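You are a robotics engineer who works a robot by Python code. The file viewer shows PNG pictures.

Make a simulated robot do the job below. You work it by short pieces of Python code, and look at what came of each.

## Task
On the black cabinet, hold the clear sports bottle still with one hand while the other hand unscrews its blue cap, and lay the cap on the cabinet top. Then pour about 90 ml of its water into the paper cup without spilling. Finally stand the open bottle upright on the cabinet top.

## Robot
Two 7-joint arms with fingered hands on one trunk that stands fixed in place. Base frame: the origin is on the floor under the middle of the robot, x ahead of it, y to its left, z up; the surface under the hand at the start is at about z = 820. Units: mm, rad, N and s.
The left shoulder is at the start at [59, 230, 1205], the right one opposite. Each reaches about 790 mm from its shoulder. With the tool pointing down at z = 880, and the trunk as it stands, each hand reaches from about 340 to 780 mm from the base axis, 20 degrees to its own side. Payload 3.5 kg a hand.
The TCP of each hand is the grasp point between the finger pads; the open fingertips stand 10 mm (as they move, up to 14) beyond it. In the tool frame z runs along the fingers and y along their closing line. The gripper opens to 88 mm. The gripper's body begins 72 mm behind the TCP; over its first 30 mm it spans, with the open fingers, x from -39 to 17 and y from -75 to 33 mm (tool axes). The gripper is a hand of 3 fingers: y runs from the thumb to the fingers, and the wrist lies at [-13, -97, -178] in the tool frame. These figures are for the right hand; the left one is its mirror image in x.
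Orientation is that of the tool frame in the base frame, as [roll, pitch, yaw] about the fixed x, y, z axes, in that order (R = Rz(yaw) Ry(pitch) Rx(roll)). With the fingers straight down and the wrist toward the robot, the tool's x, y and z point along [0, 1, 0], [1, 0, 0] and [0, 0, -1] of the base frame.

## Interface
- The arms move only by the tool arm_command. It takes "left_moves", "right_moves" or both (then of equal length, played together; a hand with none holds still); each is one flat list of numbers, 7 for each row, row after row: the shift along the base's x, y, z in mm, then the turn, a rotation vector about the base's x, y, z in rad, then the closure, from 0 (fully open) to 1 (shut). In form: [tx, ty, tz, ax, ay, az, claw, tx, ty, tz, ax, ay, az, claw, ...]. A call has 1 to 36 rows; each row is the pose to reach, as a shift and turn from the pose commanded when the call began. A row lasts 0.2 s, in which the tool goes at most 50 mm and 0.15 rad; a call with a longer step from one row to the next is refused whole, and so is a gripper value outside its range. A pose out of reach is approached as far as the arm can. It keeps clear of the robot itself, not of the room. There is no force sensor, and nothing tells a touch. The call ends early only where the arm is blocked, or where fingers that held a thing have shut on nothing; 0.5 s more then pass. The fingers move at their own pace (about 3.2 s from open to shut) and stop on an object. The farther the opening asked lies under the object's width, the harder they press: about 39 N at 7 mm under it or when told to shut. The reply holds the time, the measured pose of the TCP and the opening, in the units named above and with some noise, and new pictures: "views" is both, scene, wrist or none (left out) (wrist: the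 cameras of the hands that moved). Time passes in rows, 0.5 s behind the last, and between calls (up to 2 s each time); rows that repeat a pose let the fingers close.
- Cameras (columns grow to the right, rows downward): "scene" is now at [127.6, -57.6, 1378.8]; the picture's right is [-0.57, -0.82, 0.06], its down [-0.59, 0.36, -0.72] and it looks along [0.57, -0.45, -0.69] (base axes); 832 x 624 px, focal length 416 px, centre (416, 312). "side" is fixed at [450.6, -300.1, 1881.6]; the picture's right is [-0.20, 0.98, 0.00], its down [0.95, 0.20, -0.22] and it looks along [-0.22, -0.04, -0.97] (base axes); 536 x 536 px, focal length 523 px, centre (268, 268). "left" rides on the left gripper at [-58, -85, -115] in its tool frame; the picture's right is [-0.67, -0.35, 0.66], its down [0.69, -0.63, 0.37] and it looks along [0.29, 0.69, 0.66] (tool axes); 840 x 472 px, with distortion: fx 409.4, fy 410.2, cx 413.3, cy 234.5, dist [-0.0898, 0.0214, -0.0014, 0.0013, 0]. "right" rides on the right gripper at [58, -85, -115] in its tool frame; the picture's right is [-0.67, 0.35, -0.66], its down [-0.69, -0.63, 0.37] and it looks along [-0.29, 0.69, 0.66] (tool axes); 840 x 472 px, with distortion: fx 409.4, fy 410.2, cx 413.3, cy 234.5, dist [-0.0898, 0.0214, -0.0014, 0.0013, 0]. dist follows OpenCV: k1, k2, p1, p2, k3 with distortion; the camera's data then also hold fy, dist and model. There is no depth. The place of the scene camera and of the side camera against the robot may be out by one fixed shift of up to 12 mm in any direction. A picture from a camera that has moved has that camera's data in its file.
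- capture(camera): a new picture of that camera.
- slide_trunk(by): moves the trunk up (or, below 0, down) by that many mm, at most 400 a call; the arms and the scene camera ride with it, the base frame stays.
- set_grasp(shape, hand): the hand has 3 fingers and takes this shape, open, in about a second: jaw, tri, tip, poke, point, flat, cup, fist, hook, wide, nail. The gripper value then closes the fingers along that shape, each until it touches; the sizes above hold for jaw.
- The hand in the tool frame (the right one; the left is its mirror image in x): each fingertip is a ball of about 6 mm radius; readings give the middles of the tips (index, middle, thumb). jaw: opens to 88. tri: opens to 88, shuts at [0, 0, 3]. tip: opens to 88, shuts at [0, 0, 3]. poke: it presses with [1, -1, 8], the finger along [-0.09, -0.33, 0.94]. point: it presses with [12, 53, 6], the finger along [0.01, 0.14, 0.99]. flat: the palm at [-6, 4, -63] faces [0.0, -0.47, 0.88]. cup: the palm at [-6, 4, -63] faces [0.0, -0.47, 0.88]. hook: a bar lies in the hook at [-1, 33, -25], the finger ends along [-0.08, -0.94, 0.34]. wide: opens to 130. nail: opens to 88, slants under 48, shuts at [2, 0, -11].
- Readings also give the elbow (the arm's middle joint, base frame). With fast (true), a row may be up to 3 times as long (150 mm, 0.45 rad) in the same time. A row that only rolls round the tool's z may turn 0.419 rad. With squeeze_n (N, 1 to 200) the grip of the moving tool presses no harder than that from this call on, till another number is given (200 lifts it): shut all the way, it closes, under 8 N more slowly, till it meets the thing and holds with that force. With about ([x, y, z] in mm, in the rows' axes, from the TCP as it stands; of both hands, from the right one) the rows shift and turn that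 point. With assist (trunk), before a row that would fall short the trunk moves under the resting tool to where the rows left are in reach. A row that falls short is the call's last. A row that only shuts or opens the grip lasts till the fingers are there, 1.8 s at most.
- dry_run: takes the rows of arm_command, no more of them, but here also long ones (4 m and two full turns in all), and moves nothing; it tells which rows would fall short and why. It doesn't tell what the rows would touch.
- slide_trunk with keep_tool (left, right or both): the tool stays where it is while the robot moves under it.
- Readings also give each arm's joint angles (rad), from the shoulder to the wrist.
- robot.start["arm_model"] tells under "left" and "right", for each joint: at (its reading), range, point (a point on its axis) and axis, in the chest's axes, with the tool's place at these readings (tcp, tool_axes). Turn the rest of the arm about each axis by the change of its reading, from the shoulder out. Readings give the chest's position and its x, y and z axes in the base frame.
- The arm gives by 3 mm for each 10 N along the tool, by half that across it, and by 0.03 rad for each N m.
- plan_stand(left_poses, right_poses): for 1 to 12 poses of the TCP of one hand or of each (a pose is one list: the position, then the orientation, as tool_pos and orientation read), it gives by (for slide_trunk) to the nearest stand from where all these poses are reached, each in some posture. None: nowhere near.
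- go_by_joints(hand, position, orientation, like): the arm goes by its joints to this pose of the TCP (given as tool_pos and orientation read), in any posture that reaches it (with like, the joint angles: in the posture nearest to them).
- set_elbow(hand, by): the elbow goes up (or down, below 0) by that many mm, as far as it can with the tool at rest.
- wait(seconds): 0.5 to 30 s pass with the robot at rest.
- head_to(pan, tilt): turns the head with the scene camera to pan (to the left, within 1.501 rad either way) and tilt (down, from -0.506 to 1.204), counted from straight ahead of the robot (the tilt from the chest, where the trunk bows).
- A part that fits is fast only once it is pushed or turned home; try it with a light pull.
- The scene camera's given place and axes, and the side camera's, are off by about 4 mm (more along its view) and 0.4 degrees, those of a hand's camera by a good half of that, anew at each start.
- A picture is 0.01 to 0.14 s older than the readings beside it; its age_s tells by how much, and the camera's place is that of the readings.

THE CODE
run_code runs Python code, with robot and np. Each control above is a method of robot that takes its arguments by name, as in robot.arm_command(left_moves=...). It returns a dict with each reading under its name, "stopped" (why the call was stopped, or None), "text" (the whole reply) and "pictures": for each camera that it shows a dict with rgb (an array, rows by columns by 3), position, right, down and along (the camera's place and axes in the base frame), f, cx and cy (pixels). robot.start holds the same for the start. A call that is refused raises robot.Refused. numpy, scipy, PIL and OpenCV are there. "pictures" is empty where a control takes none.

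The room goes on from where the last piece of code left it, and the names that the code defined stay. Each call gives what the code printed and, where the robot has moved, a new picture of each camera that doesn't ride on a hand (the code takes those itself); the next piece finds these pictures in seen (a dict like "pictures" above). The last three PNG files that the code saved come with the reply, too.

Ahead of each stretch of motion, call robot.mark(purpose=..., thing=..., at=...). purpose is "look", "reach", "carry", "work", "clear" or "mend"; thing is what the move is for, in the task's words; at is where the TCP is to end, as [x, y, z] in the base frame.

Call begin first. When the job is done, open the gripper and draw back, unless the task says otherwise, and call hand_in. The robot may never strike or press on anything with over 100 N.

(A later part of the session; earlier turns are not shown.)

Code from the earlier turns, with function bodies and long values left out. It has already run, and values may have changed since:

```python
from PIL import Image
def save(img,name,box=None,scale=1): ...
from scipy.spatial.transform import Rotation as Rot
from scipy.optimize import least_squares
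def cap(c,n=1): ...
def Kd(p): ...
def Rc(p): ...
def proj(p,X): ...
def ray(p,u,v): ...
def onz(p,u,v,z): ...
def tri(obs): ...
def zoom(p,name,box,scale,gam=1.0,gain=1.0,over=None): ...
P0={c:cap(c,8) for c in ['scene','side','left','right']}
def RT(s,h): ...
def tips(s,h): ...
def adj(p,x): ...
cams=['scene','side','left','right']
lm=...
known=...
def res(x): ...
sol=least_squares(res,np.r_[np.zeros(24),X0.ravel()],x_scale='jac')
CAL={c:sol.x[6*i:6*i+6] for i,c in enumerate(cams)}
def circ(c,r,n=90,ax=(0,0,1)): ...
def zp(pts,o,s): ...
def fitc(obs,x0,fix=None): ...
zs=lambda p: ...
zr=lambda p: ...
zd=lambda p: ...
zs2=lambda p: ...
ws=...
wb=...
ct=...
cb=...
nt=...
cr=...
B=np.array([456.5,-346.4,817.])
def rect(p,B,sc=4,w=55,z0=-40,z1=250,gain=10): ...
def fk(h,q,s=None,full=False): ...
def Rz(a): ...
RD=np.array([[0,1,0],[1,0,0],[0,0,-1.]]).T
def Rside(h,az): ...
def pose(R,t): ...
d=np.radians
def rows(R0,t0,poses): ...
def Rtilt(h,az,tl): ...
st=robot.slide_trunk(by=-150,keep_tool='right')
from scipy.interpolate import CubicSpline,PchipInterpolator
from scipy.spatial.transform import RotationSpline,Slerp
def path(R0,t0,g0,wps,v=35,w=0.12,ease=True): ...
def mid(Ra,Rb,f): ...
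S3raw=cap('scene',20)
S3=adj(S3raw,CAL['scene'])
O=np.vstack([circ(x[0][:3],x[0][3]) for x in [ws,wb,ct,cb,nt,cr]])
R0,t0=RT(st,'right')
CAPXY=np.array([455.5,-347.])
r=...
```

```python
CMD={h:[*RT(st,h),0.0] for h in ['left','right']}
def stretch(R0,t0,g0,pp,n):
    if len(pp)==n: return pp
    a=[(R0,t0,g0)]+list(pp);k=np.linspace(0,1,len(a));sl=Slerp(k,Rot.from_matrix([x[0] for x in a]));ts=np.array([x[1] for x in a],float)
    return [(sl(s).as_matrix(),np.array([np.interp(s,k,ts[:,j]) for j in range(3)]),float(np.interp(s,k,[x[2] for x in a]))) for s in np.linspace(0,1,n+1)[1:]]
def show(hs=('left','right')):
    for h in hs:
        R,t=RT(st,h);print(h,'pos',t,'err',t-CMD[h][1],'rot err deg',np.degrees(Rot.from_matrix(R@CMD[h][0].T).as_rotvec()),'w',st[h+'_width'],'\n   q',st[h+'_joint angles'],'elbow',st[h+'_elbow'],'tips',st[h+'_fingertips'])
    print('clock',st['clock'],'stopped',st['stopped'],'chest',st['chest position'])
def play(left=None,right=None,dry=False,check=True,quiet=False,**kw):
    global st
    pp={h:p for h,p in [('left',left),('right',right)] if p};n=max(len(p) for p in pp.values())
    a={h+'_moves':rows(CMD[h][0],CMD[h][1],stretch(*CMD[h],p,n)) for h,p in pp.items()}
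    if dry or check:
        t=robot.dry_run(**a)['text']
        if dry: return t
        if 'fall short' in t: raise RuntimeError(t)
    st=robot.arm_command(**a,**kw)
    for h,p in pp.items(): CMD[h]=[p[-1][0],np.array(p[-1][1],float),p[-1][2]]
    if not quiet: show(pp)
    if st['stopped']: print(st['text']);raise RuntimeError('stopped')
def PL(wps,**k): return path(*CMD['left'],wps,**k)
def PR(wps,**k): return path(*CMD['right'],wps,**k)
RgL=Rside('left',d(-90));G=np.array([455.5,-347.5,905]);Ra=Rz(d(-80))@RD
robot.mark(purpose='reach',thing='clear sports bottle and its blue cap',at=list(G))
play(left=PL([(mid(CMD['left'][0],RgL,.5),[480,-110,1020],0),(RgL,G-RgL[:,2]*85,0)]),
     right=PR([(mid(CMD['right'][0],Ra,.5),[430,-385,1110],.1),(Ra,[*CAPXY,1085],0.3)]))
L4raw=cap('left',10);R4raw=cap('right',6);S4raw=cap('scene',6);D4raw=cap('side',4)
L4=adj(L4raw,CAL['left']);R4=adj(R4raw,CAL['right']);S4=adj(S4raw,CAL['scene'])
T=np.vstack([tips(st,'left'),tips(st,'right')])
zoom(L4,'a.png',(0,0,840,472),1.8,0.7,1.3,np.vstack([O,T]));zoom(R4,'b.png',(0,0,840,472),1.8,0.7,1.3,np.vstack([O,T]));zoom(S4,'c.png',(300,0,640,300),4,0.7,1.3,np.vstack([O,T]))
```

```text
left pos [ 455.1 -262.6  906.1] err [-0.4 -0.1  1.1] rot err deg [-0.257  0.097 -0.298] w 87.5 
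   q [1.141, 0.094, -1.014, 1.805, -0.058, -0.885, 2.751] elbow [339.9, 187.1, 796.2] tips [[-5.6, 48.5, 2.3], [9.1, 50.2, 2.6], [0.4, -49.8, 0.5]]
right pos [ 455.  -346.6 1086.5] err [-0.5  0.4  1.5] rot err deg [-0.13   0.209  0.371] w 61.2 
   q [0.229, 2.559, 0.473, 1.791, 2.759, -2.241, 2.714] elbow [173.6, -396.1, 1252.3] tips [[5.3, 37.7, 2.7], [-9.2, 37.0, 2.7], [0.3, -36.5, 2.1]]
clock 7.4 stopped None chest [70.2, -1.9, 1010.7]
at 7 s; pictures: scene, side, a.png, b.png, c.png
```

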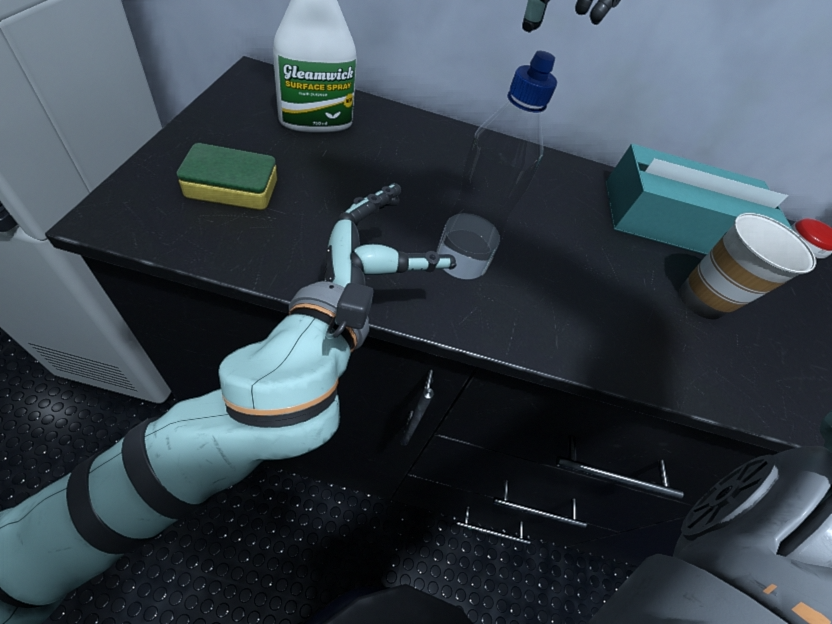

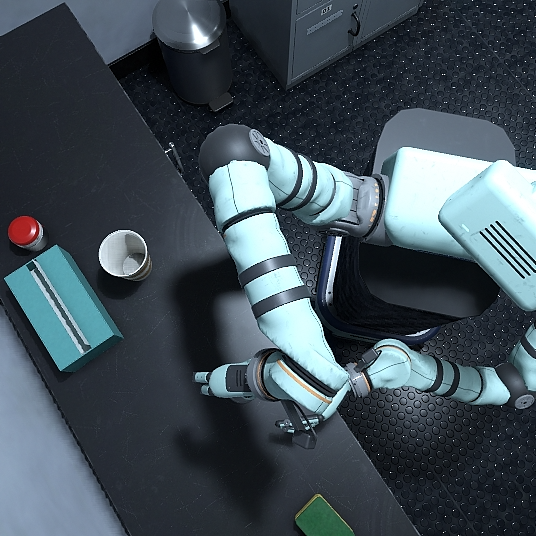

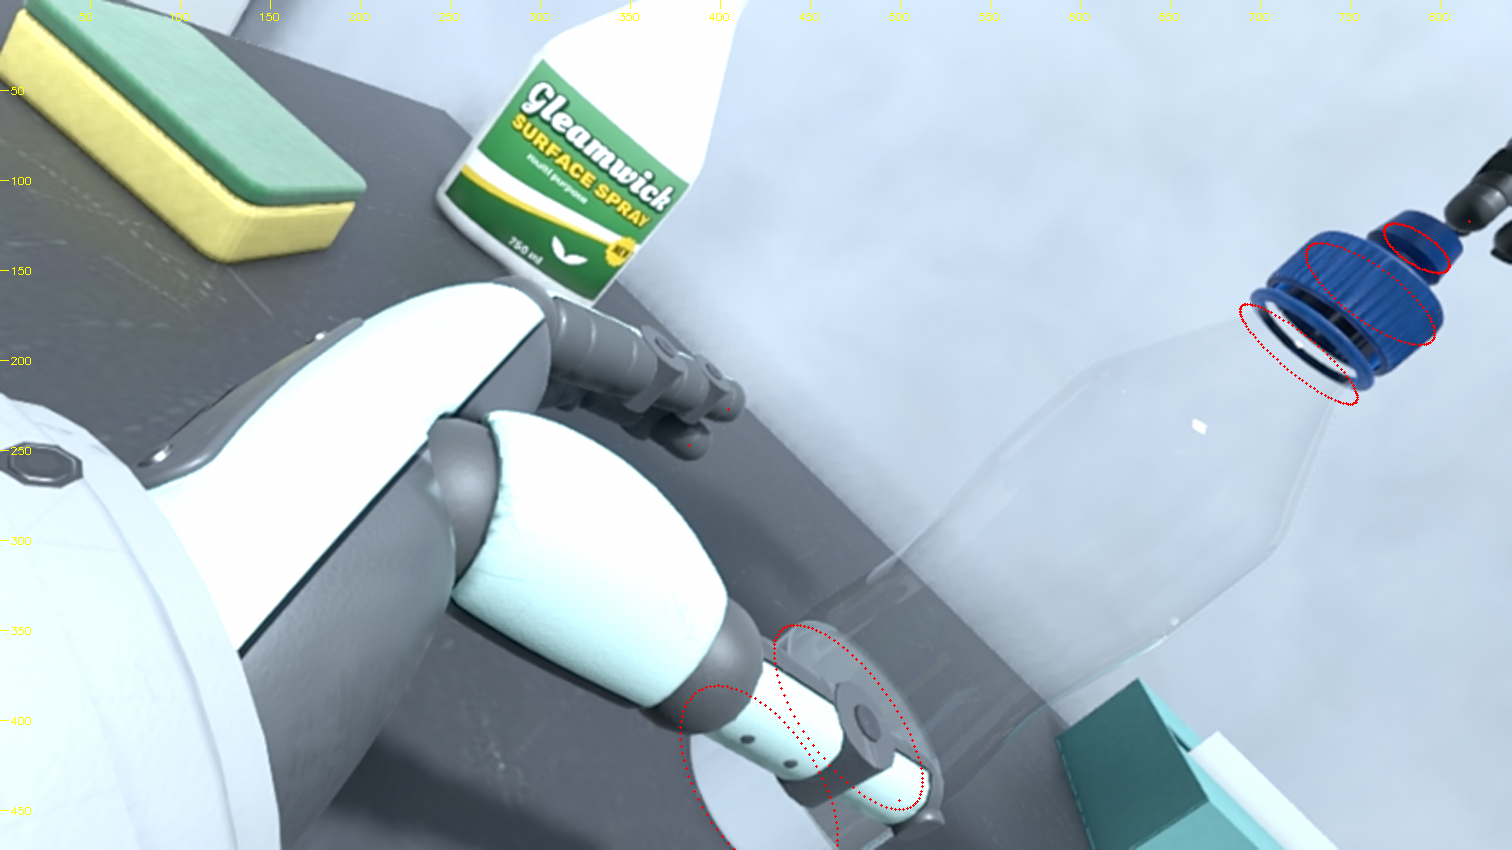

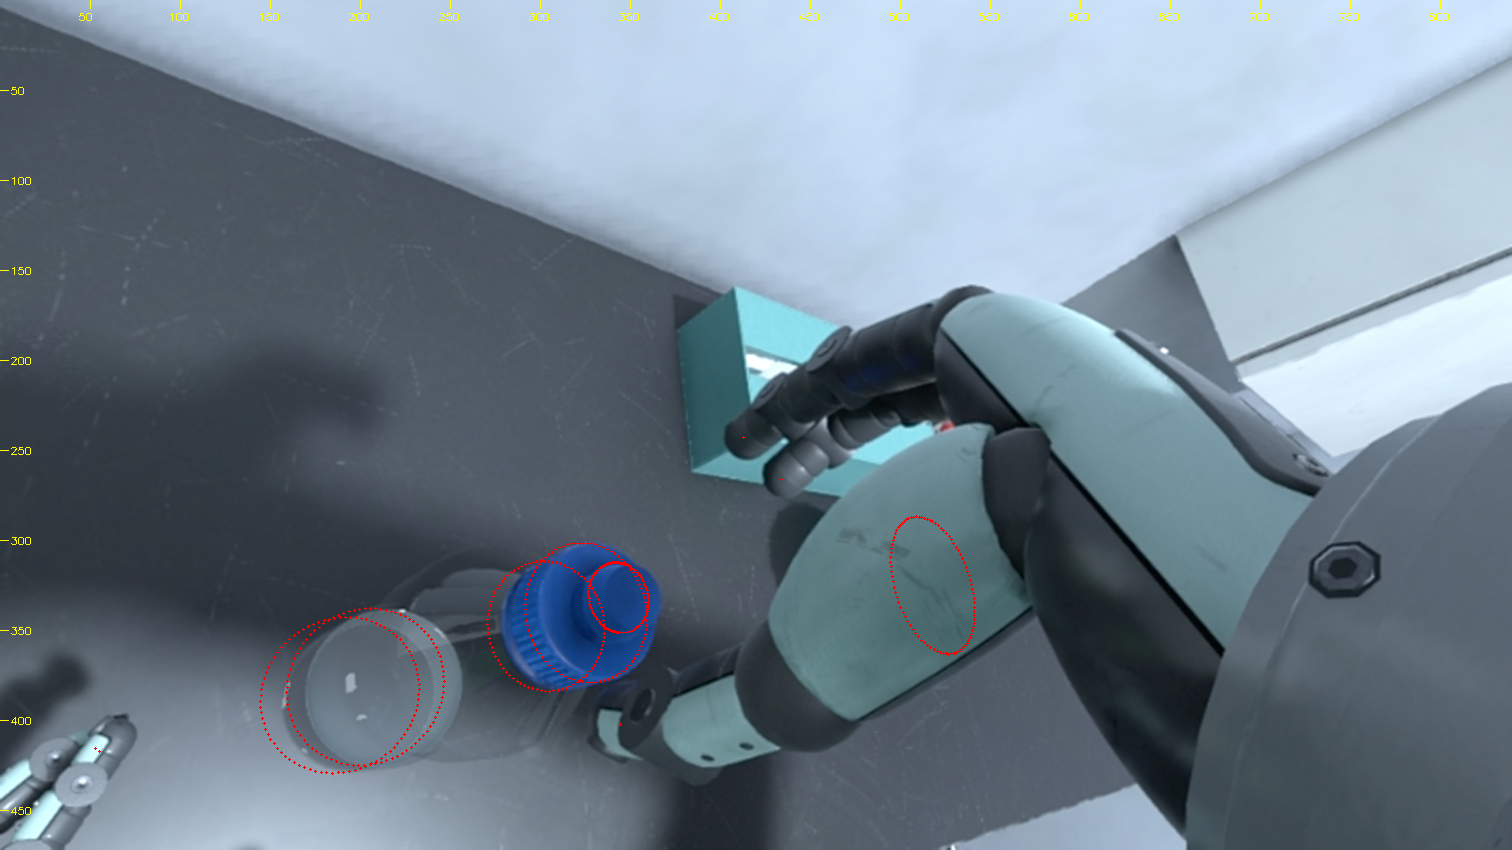

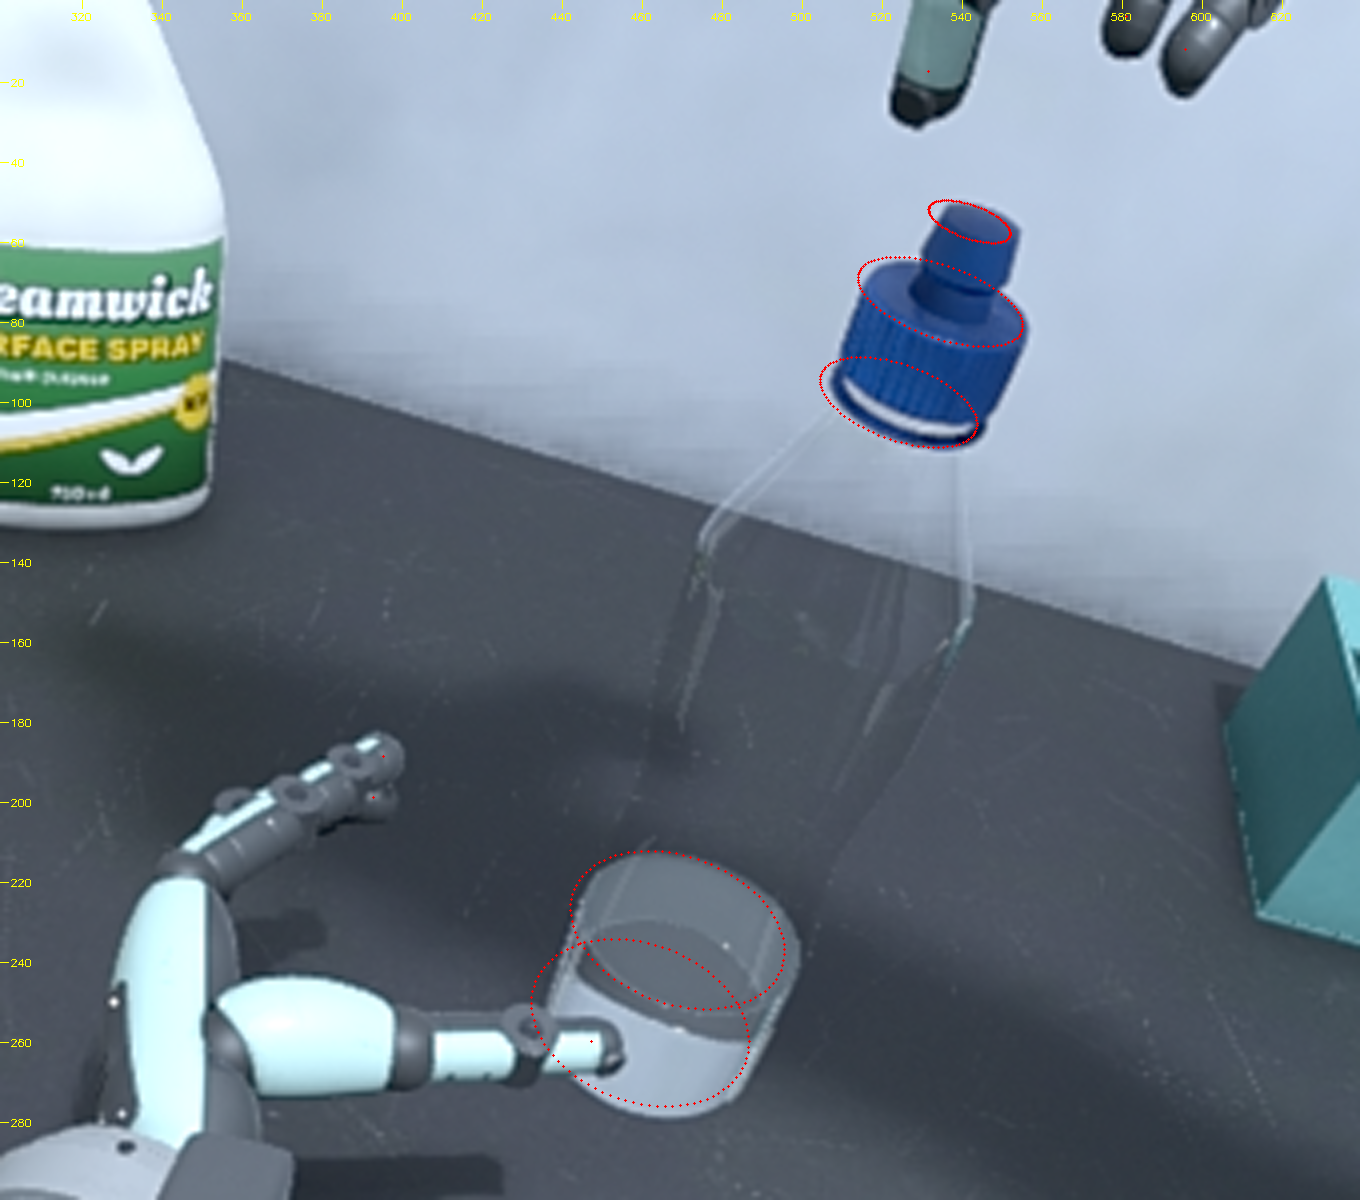

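```python
za=lambda p:tuple(zp([p],(0,0),1.8)[0]);zc=lambda p:tuple(zp([p],(300,0),4)[0])
PIC={'scene':('scene',P0['scene']),'side':('side',P0['side']),'left':('left',P0['left']),'right':('right',P0['right']),'L4':('left',L4raw),'R4':('right',R4raw),'S4':('scene',S4raw)}
lm['captop'].update({'S4':zc((980,222))})
lm['leaf'].update({'L4':za((560,264)),'S4':zc((130,473))})
lm['new'].update({'L4':za((619,251)),'S4':zc((194,402))})
lm['lab'].update({'L4':za((542,58))})
lm['cornB'].update({'L4':za((445,110))})
lm['tb1'].update({'L4':za((1138,679))}) if False else None
lm['tb4'].update({'R4':za((692,470)),'S4':zc((1259,913))})
lm['tb5'].update({'R4':za((735,287)),'S4':zc((1325,577)),'L4':za((1138,679))})
zoom(R4raw,'a.png',(265,215,465,415),5,0.6,1.6);zoom(L4raw,'b.png',(680,90,840,230),7,0.6,1.3)
print(proj(L4,sol.x[24:].reshape(-1,3)[[10,14]])*1.8)
```

```text
[[1202.925  803.735]
 [1131.041  679.385]]
at 7 s; pictures: a.png, b.png
```

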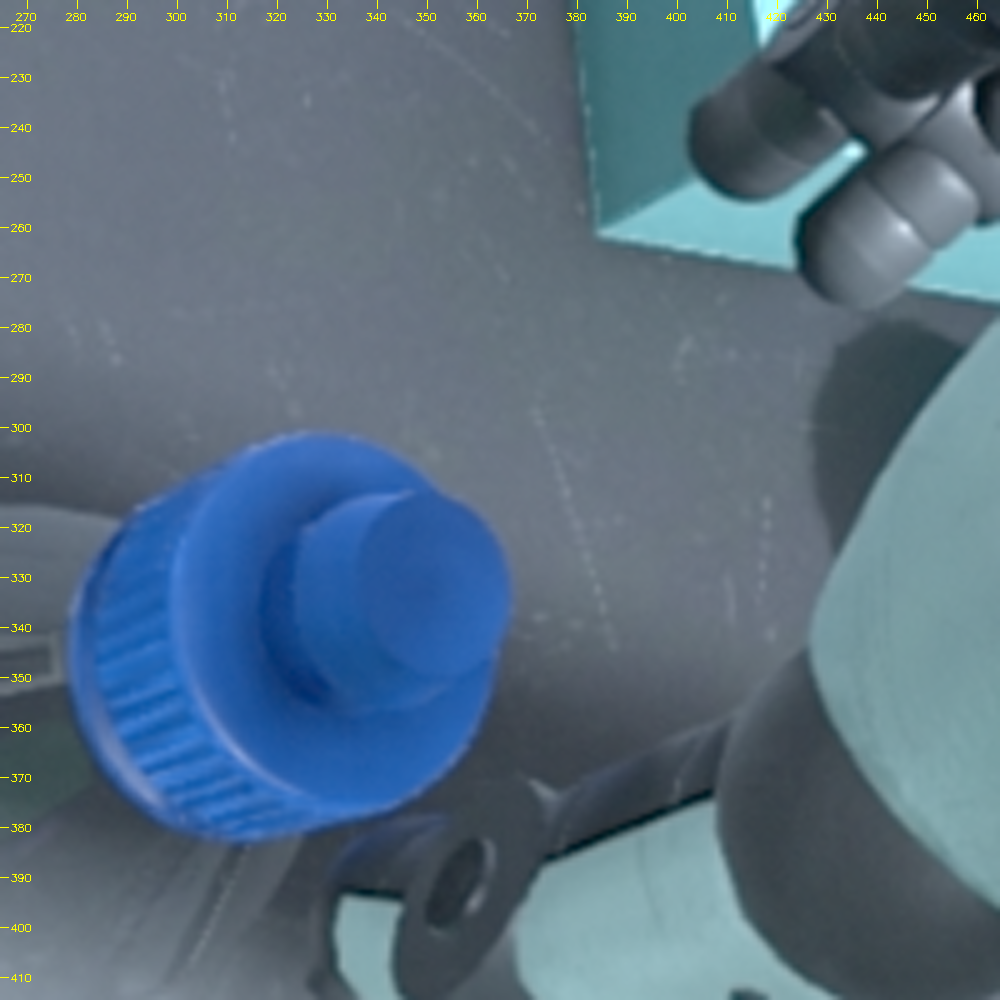

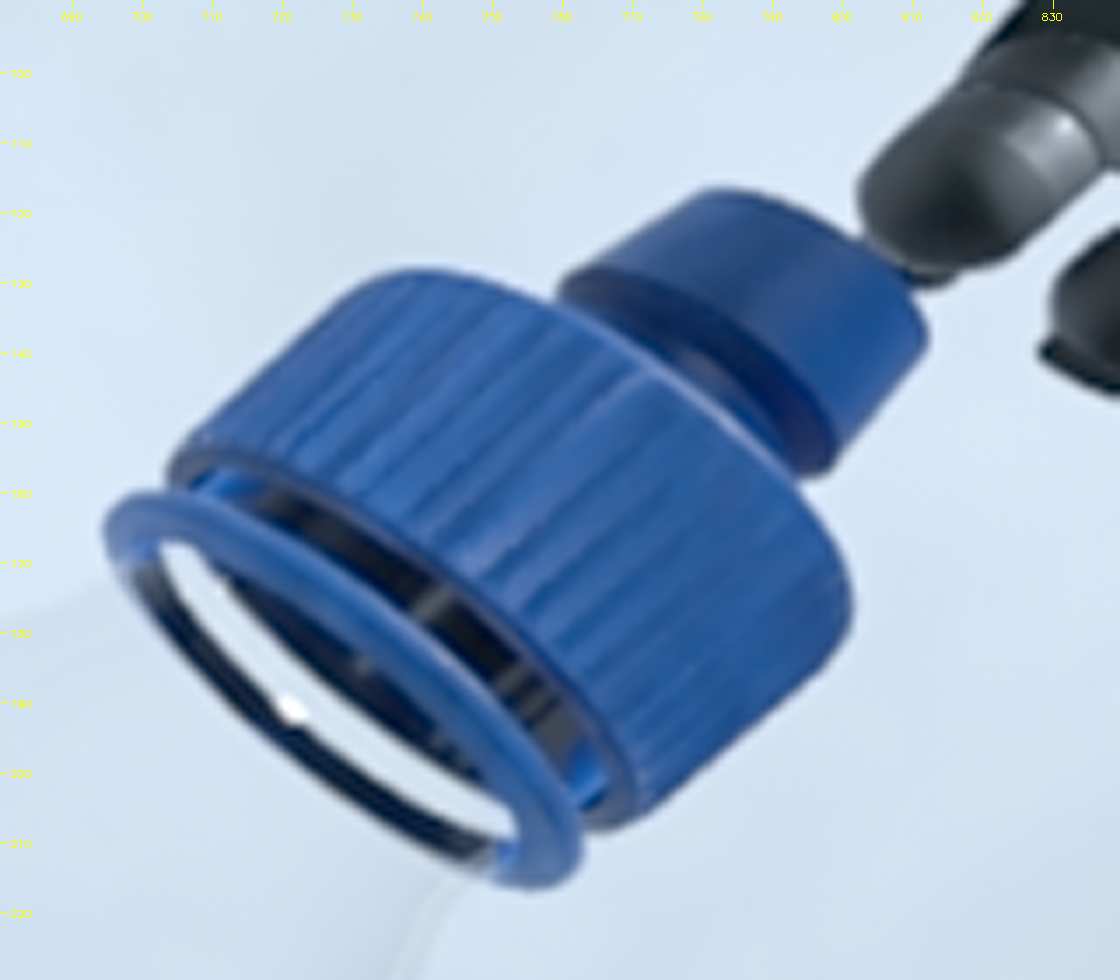

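```python
lm['captop'].update({'R4':tuple(zp([(435,586)],(265,215),5)[0]),'L4':tuple(zp([(810,276)],(680,90),7)[0])})
lm['ring']={'L4':tuple(zp([(343,690)],(680,90),7)[0]),'S4':zc((909,404))}
lm['wat']={'R4':za((383,687)),'S4':zc((689,934)),'scene':tuple(zs([(278,782)])[0])}
known2=known+[(T[3],'R4',(414.3,242.5),1.5),(T[4],'R4',(436,263.5),1.5),(T[0],'L4',za((728,399)),2),(T[1],'L4',za((690,441)),2),(T[0],'S4',zc((382,757)),1),(T[1],'S4',zc((377,798)),1),(T[0],'R4',za((116,737)),2.5),
 (T[3],'S4',zc((1129,32)),1.5),(T[4],'S4',zc((1187,70)),1.5),(T[3],'L4',(815,116),2.5)]
names=list(lm);pk=list(PIC)
X0=np.array([tri([(PIC[c][1],*uv) for c,uv in lm[n].items()])[0] for n in names])
def getC(x): return {k:adj(PIC[k][1],x[6*cams.index(PIC[k][0]):][:6]+x[24+6*j:30+6*j]) for j,k in enumerate(pk)}
n0=24+6*len(pk)
def res(x):
    C=getC(x);X=x[n0:].reshape(-1,3);r=[]
    for i,c in enumerate(cams):
        sp,sr=(7,.006) if i<2 else (2,.004)
        r+=list(x[6*i:6*i+3]/sp)+list(x[6*i+3:6*i+6]/sr)
    for j in range(len(pk)): r+=list(x[24+6*j:27+6*j]/.7)+list(x[27+6*j:30+6*j]/.002)
    for n,Xi in zip(names,X):
        for c,uv in lm[n].items(): r+=list((proj(C[c],Xi)[0]-uv)/(0.7 if n not in('wat','ring') else 1.5))
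    for Xi,c,uv,s in known2: r+=list((proj(C[c],Xi)[0]-uv)/s/1.5)
    z=[X[names.index(n),2] for n in ['cornF','cornB','tb4']]
    r+=[z[0]-z[1],z[1]-z[2]]+list((X[0]-X[-1])[:2]*2)+list((X[0]-X[-2])[:2]*2)
    return np.array(r)
sol=least_squares(res,np.r_[np.zeros(n0),X0.ravel()],x_scale='jac',loss='soft_l1')
CAL={c:sol.x[6*i:6*i+6] for i,c in enumerate(cams)};print(CAL,sol.cost)
print(sol.x[24:n0].reshape(-1,6))
LM=dict(zip(names,sol.x[n0:].reshape(-1,3)));print(LM)
print('raw',tri([(R4raw,*lm['captop']['R4']),(L4raw,*lm['captop']['L4']),(P0['right'],*lm['captop']['right'])]))
CC=getC(sol.x)
Image.fromarray(np.hstack([rect(CC['L4'],np.r_[LM['captop'][:2],817],gain=14),rect(CC['S4'],np.r_[LM['captop'][:2],817],gain=14)])).save('b.png')
```

```text
{'scene': array([-4.855,  6.77 , -3.785,  0.005, -0.   ,  0.006]), 'side': array([ 3.343,  4.055,  1.866, -0.005, -0.001,  0.   ]), 'left': array([-0.052,  1.555, -0.285, -0.002, -0.001, -0.003]), 'right': array([ 0.105, -1.316, -2.23 ,  0.   , -0.002, -0.002])} 20.91405872954812
[[ 0.011  0.125  0.012  0.    -0.    -0.   ]
 [ 0.03   0.035  0.018 -0.    -0.     0.   ]
 [ 0.069 -0.17  -0.118 -0.    -0.001  0.   ]
 [ 0.274 -0.459  0.039 -0.001 -0.001 -0.001]
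 [-0.075  0.354  0.083 -0.     0.    -0.001]
 [-0.258  0.266 -0.233  0.001  0.001  0.   ]
 [-0.051 -0.075 -0.045  0.     0.     0.001]]
{'captop': array([ 453.891, -345.525, 1056.862]), 'leaf': array([ 740.374, -315.539,  841.667]), 'new': array([ 738.608, -338.212,  866.837]), 'lab': array([ 766.584, -252.413,  919.626]), 'cornF': array([661.758,  41.82 , 820.538]), 'cornB': array([ 977.179, -273.728,  820.66 ]), 'sp1': array([ 619.512, -166.185,  849.855]), 'sp2': array([ 668.67 , -201.272,  852.747]), 'sp3': array([671.444, -92.462, 851.475]), 'sp4': array([ 723.432, -126.726,  850.923]), 'tb1': array([ 409.957, -600.857,  890.791]), 'tb2': array([ 261.96 , -758.348,  891.806]), 'tb3': array([ 348.101, -839.774,  889.035]), 'tb4': array([ 410.524, -602.331,  820.922]), 'tb5': array([ 495.368, -681.574,  888.983]), 'ring': array([ 453.764, -345.539, 1021.558]), 'wat': array([ 453.953, -345.499,  866.329])}
raw (array([ 453.624, -345.686, 1056.603]), [0.3, 2.7, 2.6])
at 7 s; pictures: b.png
```

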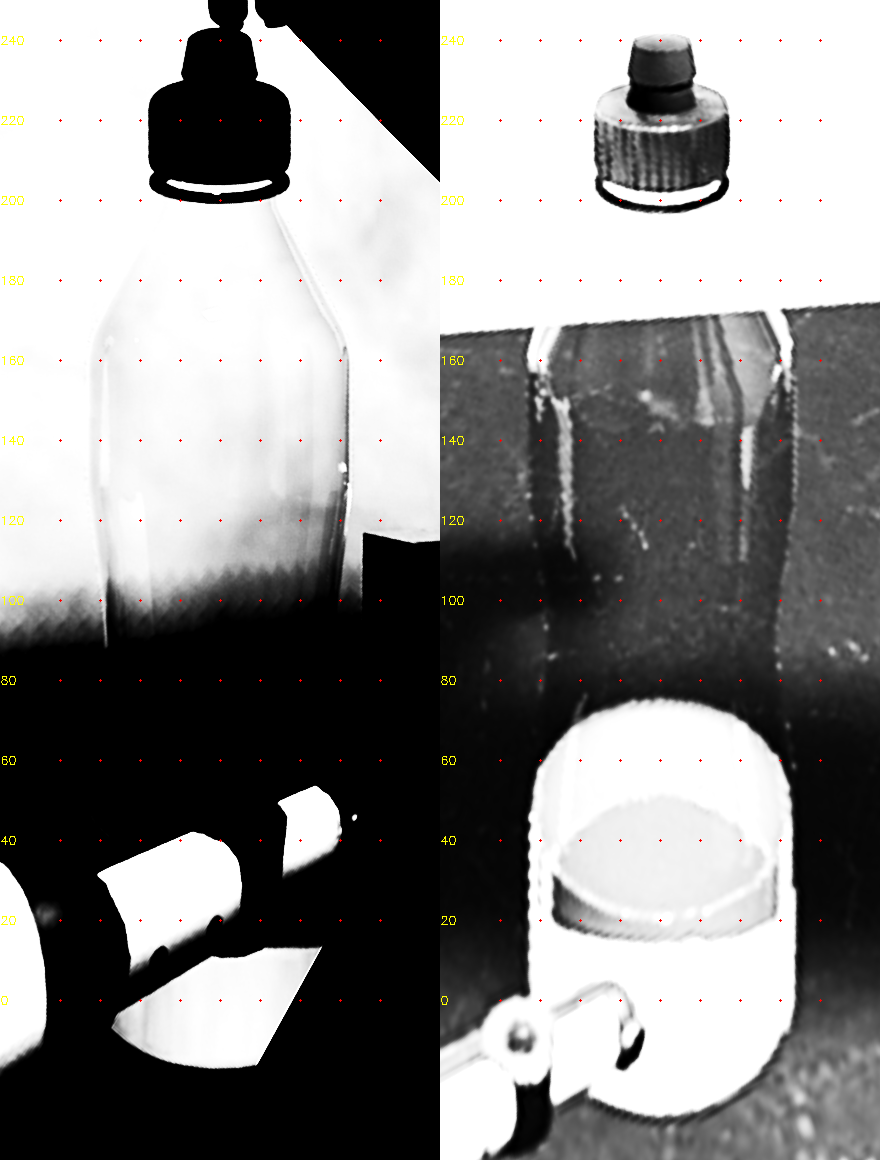

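```python
B=np.array([453.9,-345.5,820.5]);G=np.array([454.2,-348.5,908.5])
robot.mark(purpose='reach',thing='clear sports bottle',at=list(G))
play(left=PL([(RgL,G,0.1)],v=25)+[(RgL,G,1.0)],squeeze_n=200)
L5=adj(cap('left',4),CAL['left']);R5=adj(cap('right',4),CAL['right']+sol.x[24+6*5:30+6*5]);S5=adj(cap('scene',4),CAL['scene'])
def capO(c): return np.vstack([circ([c[0],c[1],1056.9],8.2,40),circ([c[0],c[1],1041.5],17.2,60),circ([c[0],c[1],1025],17.2,60)])
O=capO(B);T=np.vstack([tips(st,'left'),tips(st,'right')])
zoom(L5,'a.png',(0,0,840,472),1.5,0.7,1.3,np.vstack([O,T]));zoom(R5,'b.png',(100,200,500,472),3,0.7,1.3,np.vstack([O,T]));zoom(S5,'c.png',(340,0,640,330),3,0.7,1.3,np.vstack([O,T]))
```

```text
left pos [ 454.9 -349.3  909. ] err [ 0.7 -0.8  0.5] rot err deg [-0.265  0.2   -0.241] w 40.9 
   q [1.361, -0.099, -1.101, 1.459, -0.169, -0.866, 3.0] elbow [349.3, 113.8, 840.2] tips [[-8.3, 29.2, 2.9], [8.4, 31.7, 2.2], [-1.2, -29.4, 3.3]]
clock 10.8 stopped None chest [70.4, -2.3, 1010.3]
at 11 s; pictures: scene, side, a.png, b.png, c.png
```

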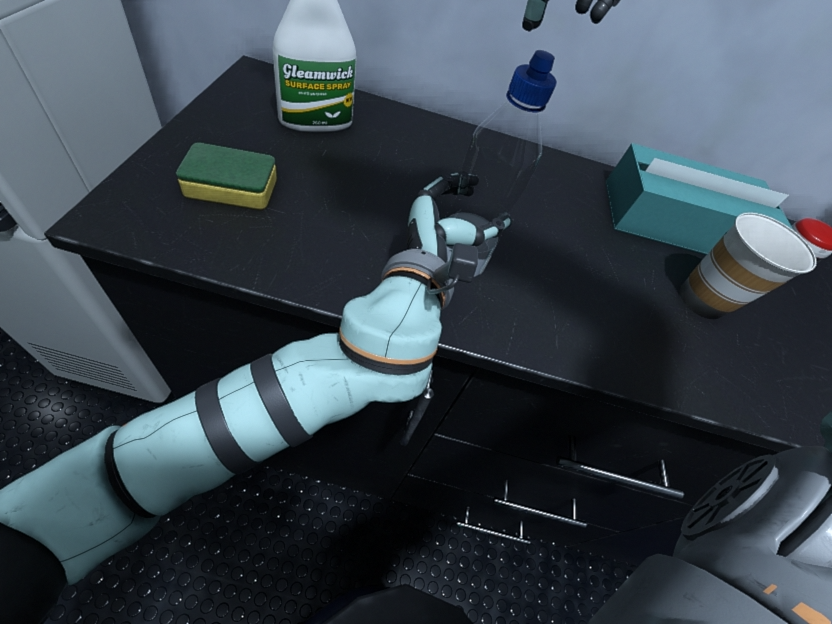

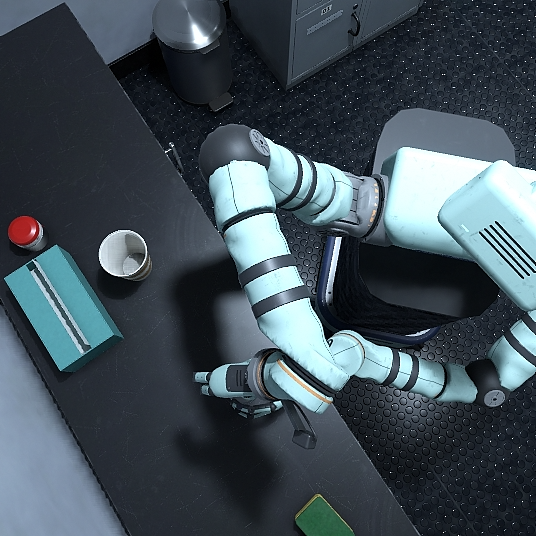

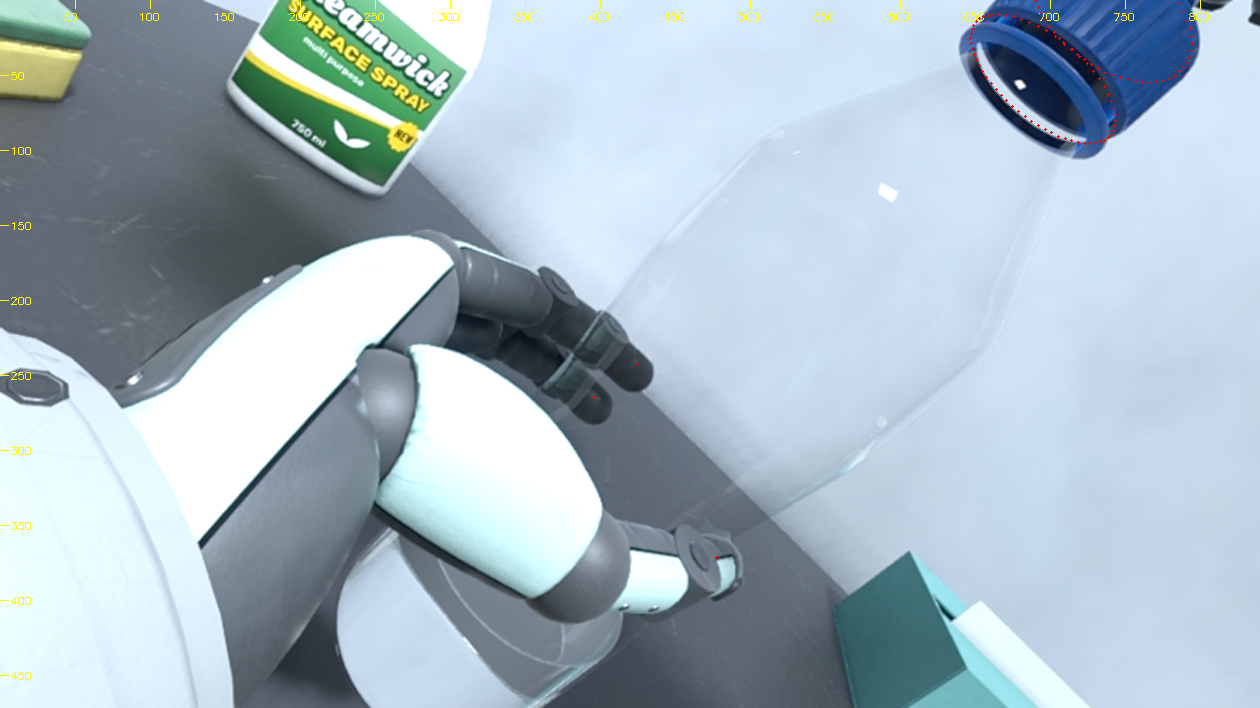

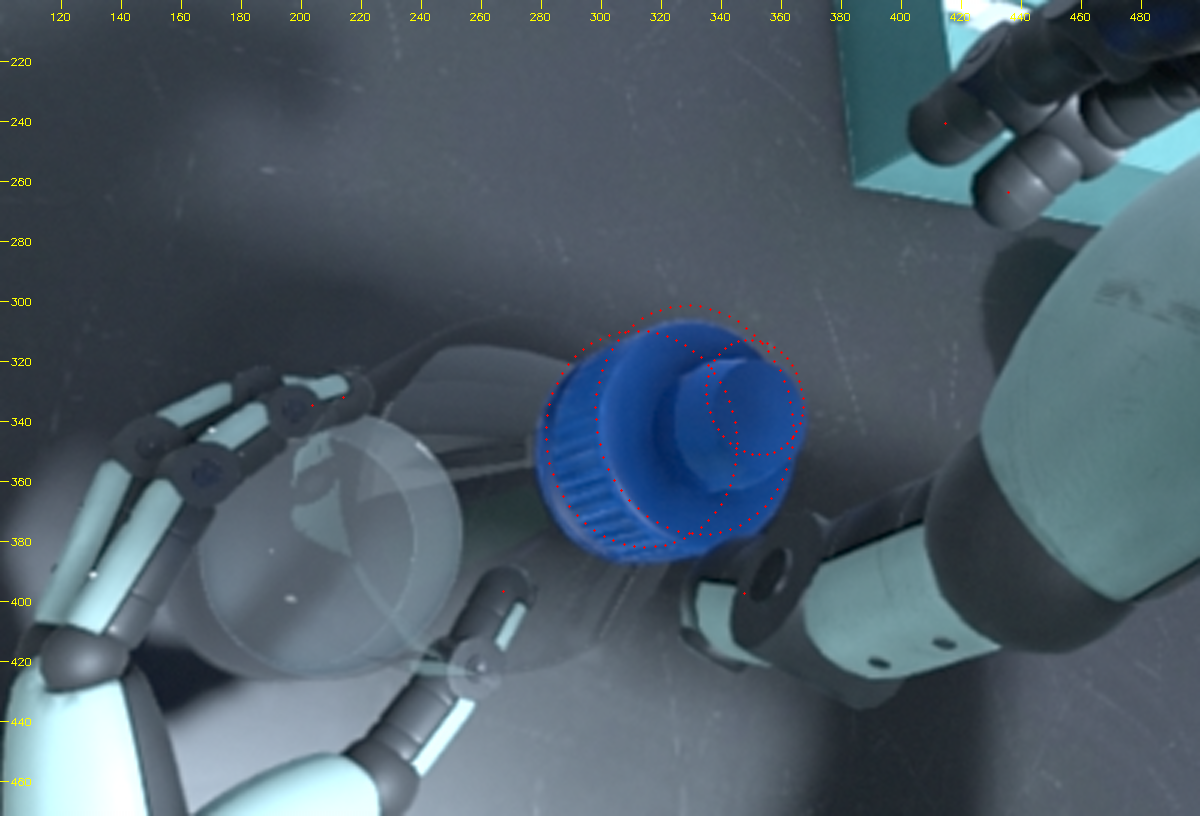

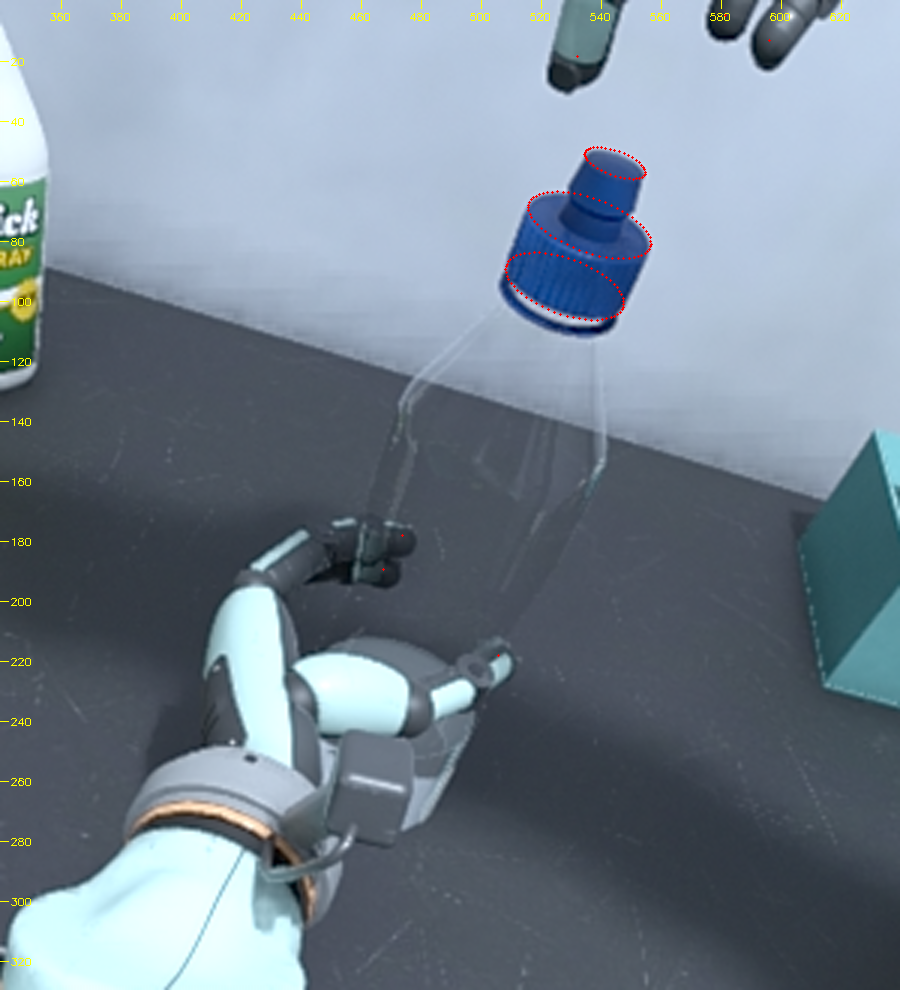

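```python
c=onz(R5,352.6,337.5,1056.9);print(c)
CAPXY=c[:2]+[0.3,-0.3]
ZC=1035.0
def capPose(a,dz=0,g=1.0):
    R=Rz(d(a))@RD;return (R,np.array([*CAPXY,ZC+dz])+R[:,0]*0.8,g)
robot.mark(purpose='reach',thing='blue cap',at=list(capPose(-80)[1]))
play(right=PR([capPose(-80,0,0.38)],v=20)+[capPose(-80)],squeeze_n=200)
def look3(n=3):
    global Lc,Rcam,Sc
    Lc=adj(cap('left',n),CAL['left']);Rcam=adj(cap('right',n),CAL['right']);Sc=adj(cap('scene',n),CAL['scene'])
    a=zoom(Lc,None,(600,0,840,160),2.5,0.7,1.2);b=zoom(Rcam,None,(290,200,490,360),2.5,0.6,1.5);c=zoom(Sc,None,(460,0,620,160),2.5,0.7,1.3)
    return np.hstack([a,b,c])
Image.fromarray(look3()).save('a.png')
zoom(Sc,'b.png',(470,10,610,150),7,0.7,1.3)
```

```text
[ 451.887 -344.031 1056.9  ]
right pos [ 453.6 -342.5 1035.6] err [0.625 1.692 0.6  ] rot err deg [-0.064  0.163  0.371] w 22.4 
   q [0.171, 2.503, 0.487, 1.937, 2.646, -2.136, 2.789] elbow [182.6, -409.7, 1236.0] tips [[3.3, 18.1, 2.9], [-10.7, 16.4, 2.8], [-0.3, -20.9, 1.3]]
clock 14.1 stopped None chest [70.4, -2.2, 1010.5]
at 14 s; pictures: scene, side, a.png, b.png
```

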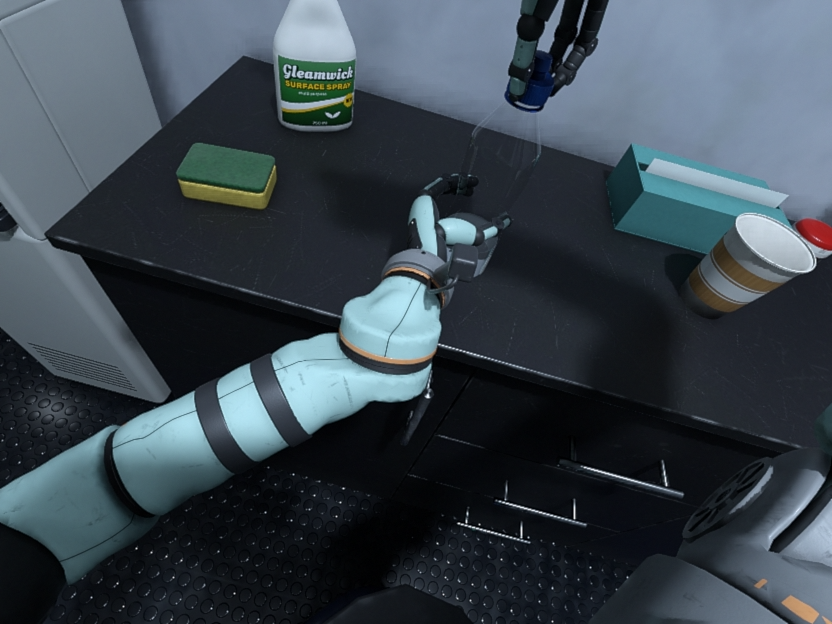

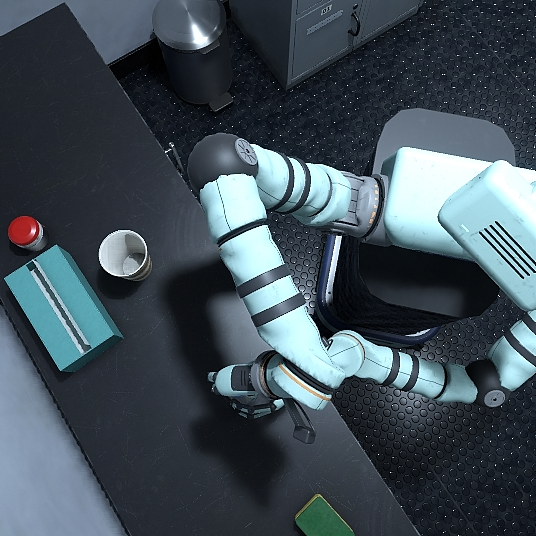

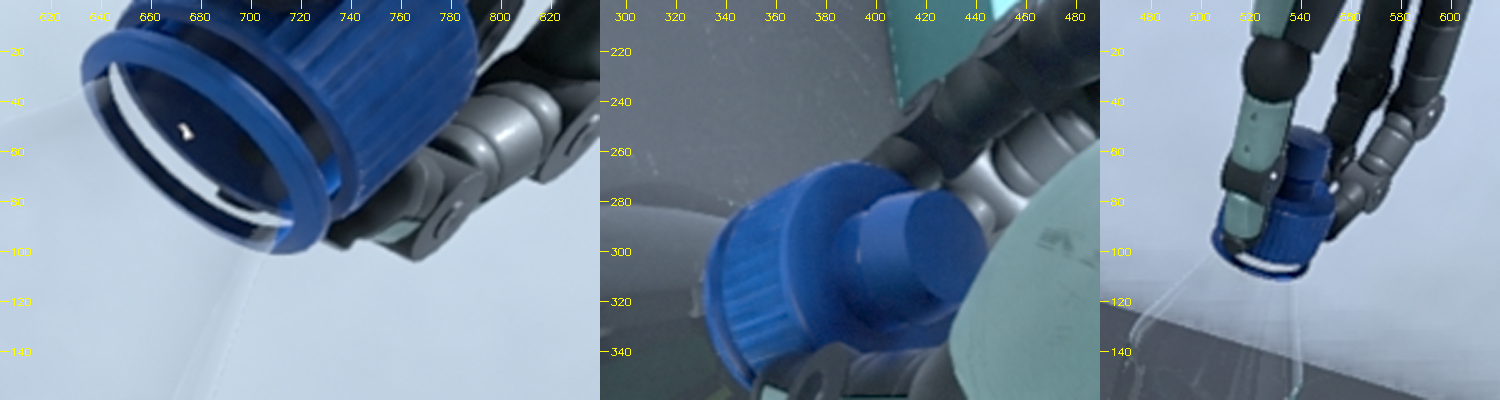

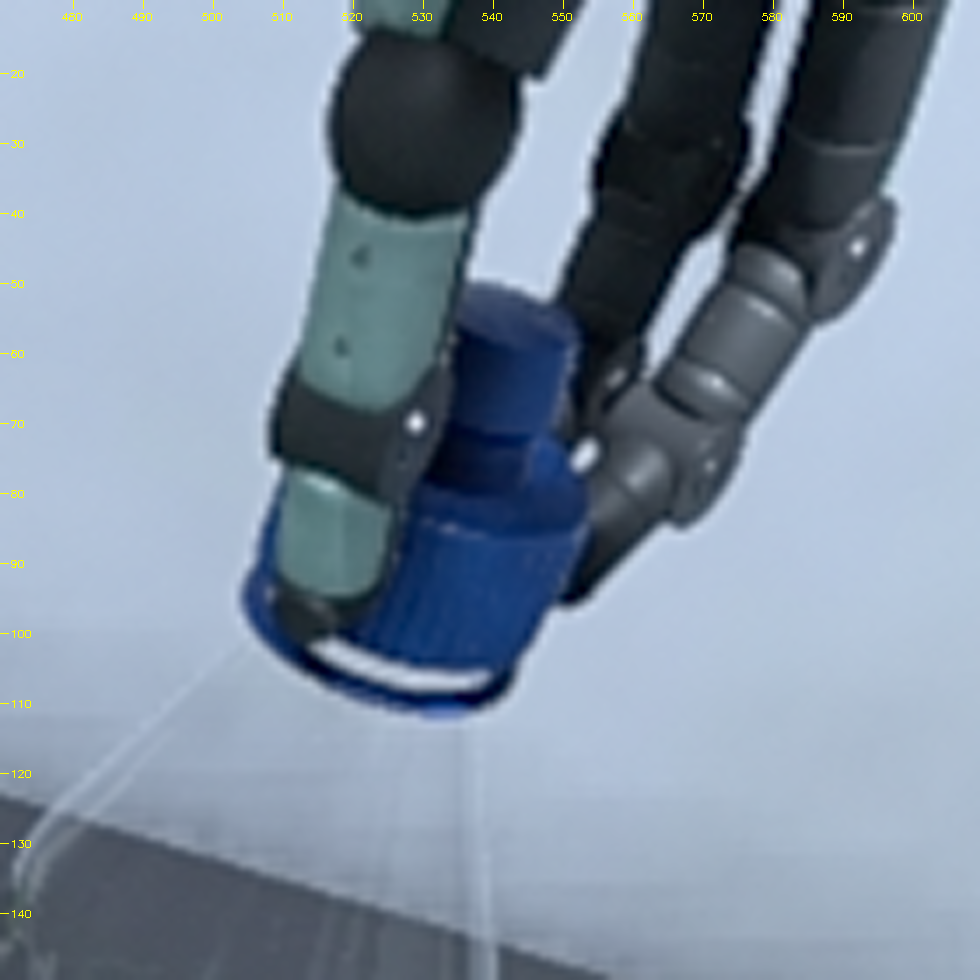

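```python
c=onz(Rcam,428,298.3,1056.9);R,t=RT(st,'right');off=R.T@(c-t);print(c,off)
OFF=np.array([np.clip(off[0],-2.5,2.5),np.clip(off[1],-2.5,2.5),0])
def capPose(a,dz=0,g=1.0):
    R=Rz(d(a))@RD;return (R,np.array([*CAPXY,ZC+dz])-R@OFF,g)
im0=look3()
robot.mark(purpose='work',thing='blue cap',at=list(capPose(60,1.3)[1]))
play(right=PR([capPose(a,1.3*(a+80)/140) for a in [-45,-10,25,60]],w=0.125));show(['left'])
im1=look3();Image.fromarray(np.vstack([im0,im1])).save('a.png')
zoom(Sc,'b.png',(470,10,610,150),7,0.7,1.3);zoom(Lc,'c.png',(0,0,840,472),1.5,0.7,1.3)
```

```text
[ 452.713 -341.104 1056.9  ] [ -0.685  -1.52  -21.299]
right pos [ 454.2 -343.4 1039.2] err [ 1.846 -0.728  2.9  ] rot err deg [ -0.271  -0.258 -62.452] w 0.0 
   q [0.211, 1.855, 0.778, 2.084, 2.255, -1.826, 1.353] elbow [162.3, -524.9, 1096.6] tips [[4.8, 1.7, 3.2], [-9.1, 4.8, 2.8], [-2.5, -3.3, 2.6]]
clock 17.4 stopped stopped in row 13 (right hand): the held thing left the tool; the commanded pose is now the measured one chest [68.9, -1.7, 1010.7]
clock: 17.4
left_tool_pos: [455.3, -347.8, 910.1]
left_orientation: [-0.87, 1.56, -2.44]
left_width: 39.0
left_shape: jaw
left_fingertips: [[-5.2, 29.7, 4.2], [7.8, 31.7, 3.3], [-3.1, -28.4, 1.8]]
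left_joint angles: [1.354, -0.099, -1.094, 1.464, -0.164, -0.876, 3.0]
left_elbow: [347.5, 111.7, 843.5]
right_tool_pos: [454.2, -343.4, 1039.2]
right_orientation: [3.14, 0.006, 1.528]
right_width: 0.0
right_shape: jaw
right_fingertips: [[4.8, 1.7, 3.2], [-9.1, 4.8, 2.8], [-2.5, -3.3, 2.6]]
right_joint angles: [0.211, 1.855, 0.778, 2.084, 2.255, -1.826, 1.353]
right_elbow: [162.3, -524.9, 1096.6]
right joints allow a turn about the tool's z of: [1.571, -1.047]
trunk travel left (down, up): [-102.0, 352.0]
chest position: [68.9, -1.7, 1010.7]
chest axes: [[0.9466, 0.0005, -0.3225], [0.0001, 1.0, 0.0017], [0.3225, -0.0016, 0.9466]]
head pan, tilt: [-0.613, 0.668]
stopped in row 13 (right hand): the held thing left the tool; the commanded pose is now the measured one
Traceback (most recent call last):
  File "code18", line 8, in <module>
    play(right=PR([capPose(a,1.3*(a+80)/140) for a in [-45,-10,25,60]],w=0.125));show(['left'])
    ~~~~^^^^^^^^^^^^^^^^^^^^^^^^^^^^^^^^^^^^^^^^^^^^^^^^^^^^^^^^^^^^^^^^^^^^^^^^
  File "code13", line 22, in play
    if st['stopped']: print(st['text']);raise RuntimeError('stopped')
                                        ^^^^^^^^^^^^^^^^^^^^^^^^^^^^^
RuntimeError: stopped
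at 17 s; pictures: scene, side
```

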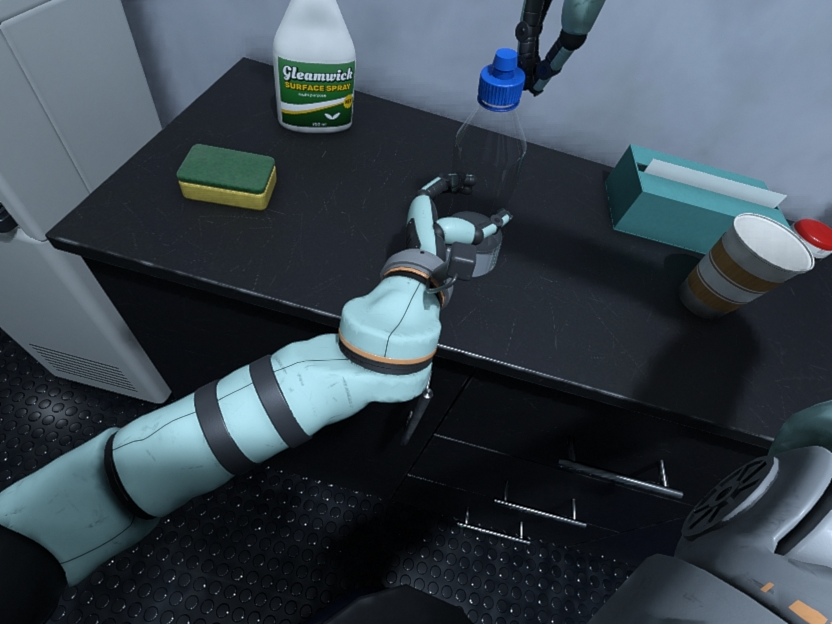

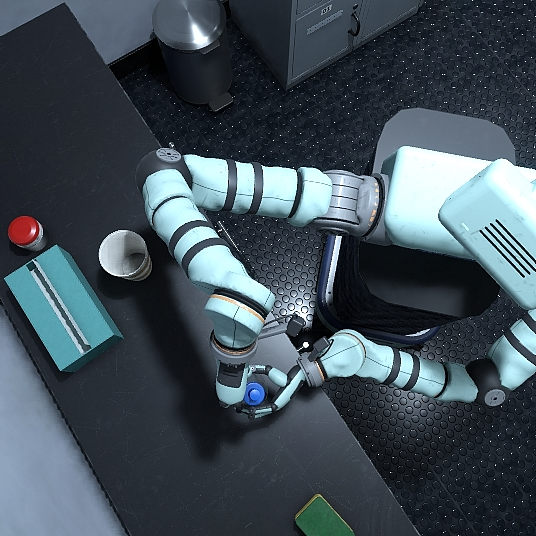

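```python
CMD['right']=[*RT(st,'right'),1.0]
im1=look3();Image.fromarray(np.vstack([im0,im1])).save('a.png')
zoom(Rcam,'b.png',(0,0,840,472),1.5,0.7,1.3);zoom(Lc,'c.png',(0,0,840,472),1.5,0.7,1.3)
Dc=adj(cap('side',3),CAL['side'])
print(tri([(Sc,507,54),(Dc,254,394)]))
```

```text
(array([ 462.877, -315.352, 1056.364]), [0.2, 0.2])
at 17 s; pictures: a.png, b.png, c.png
```

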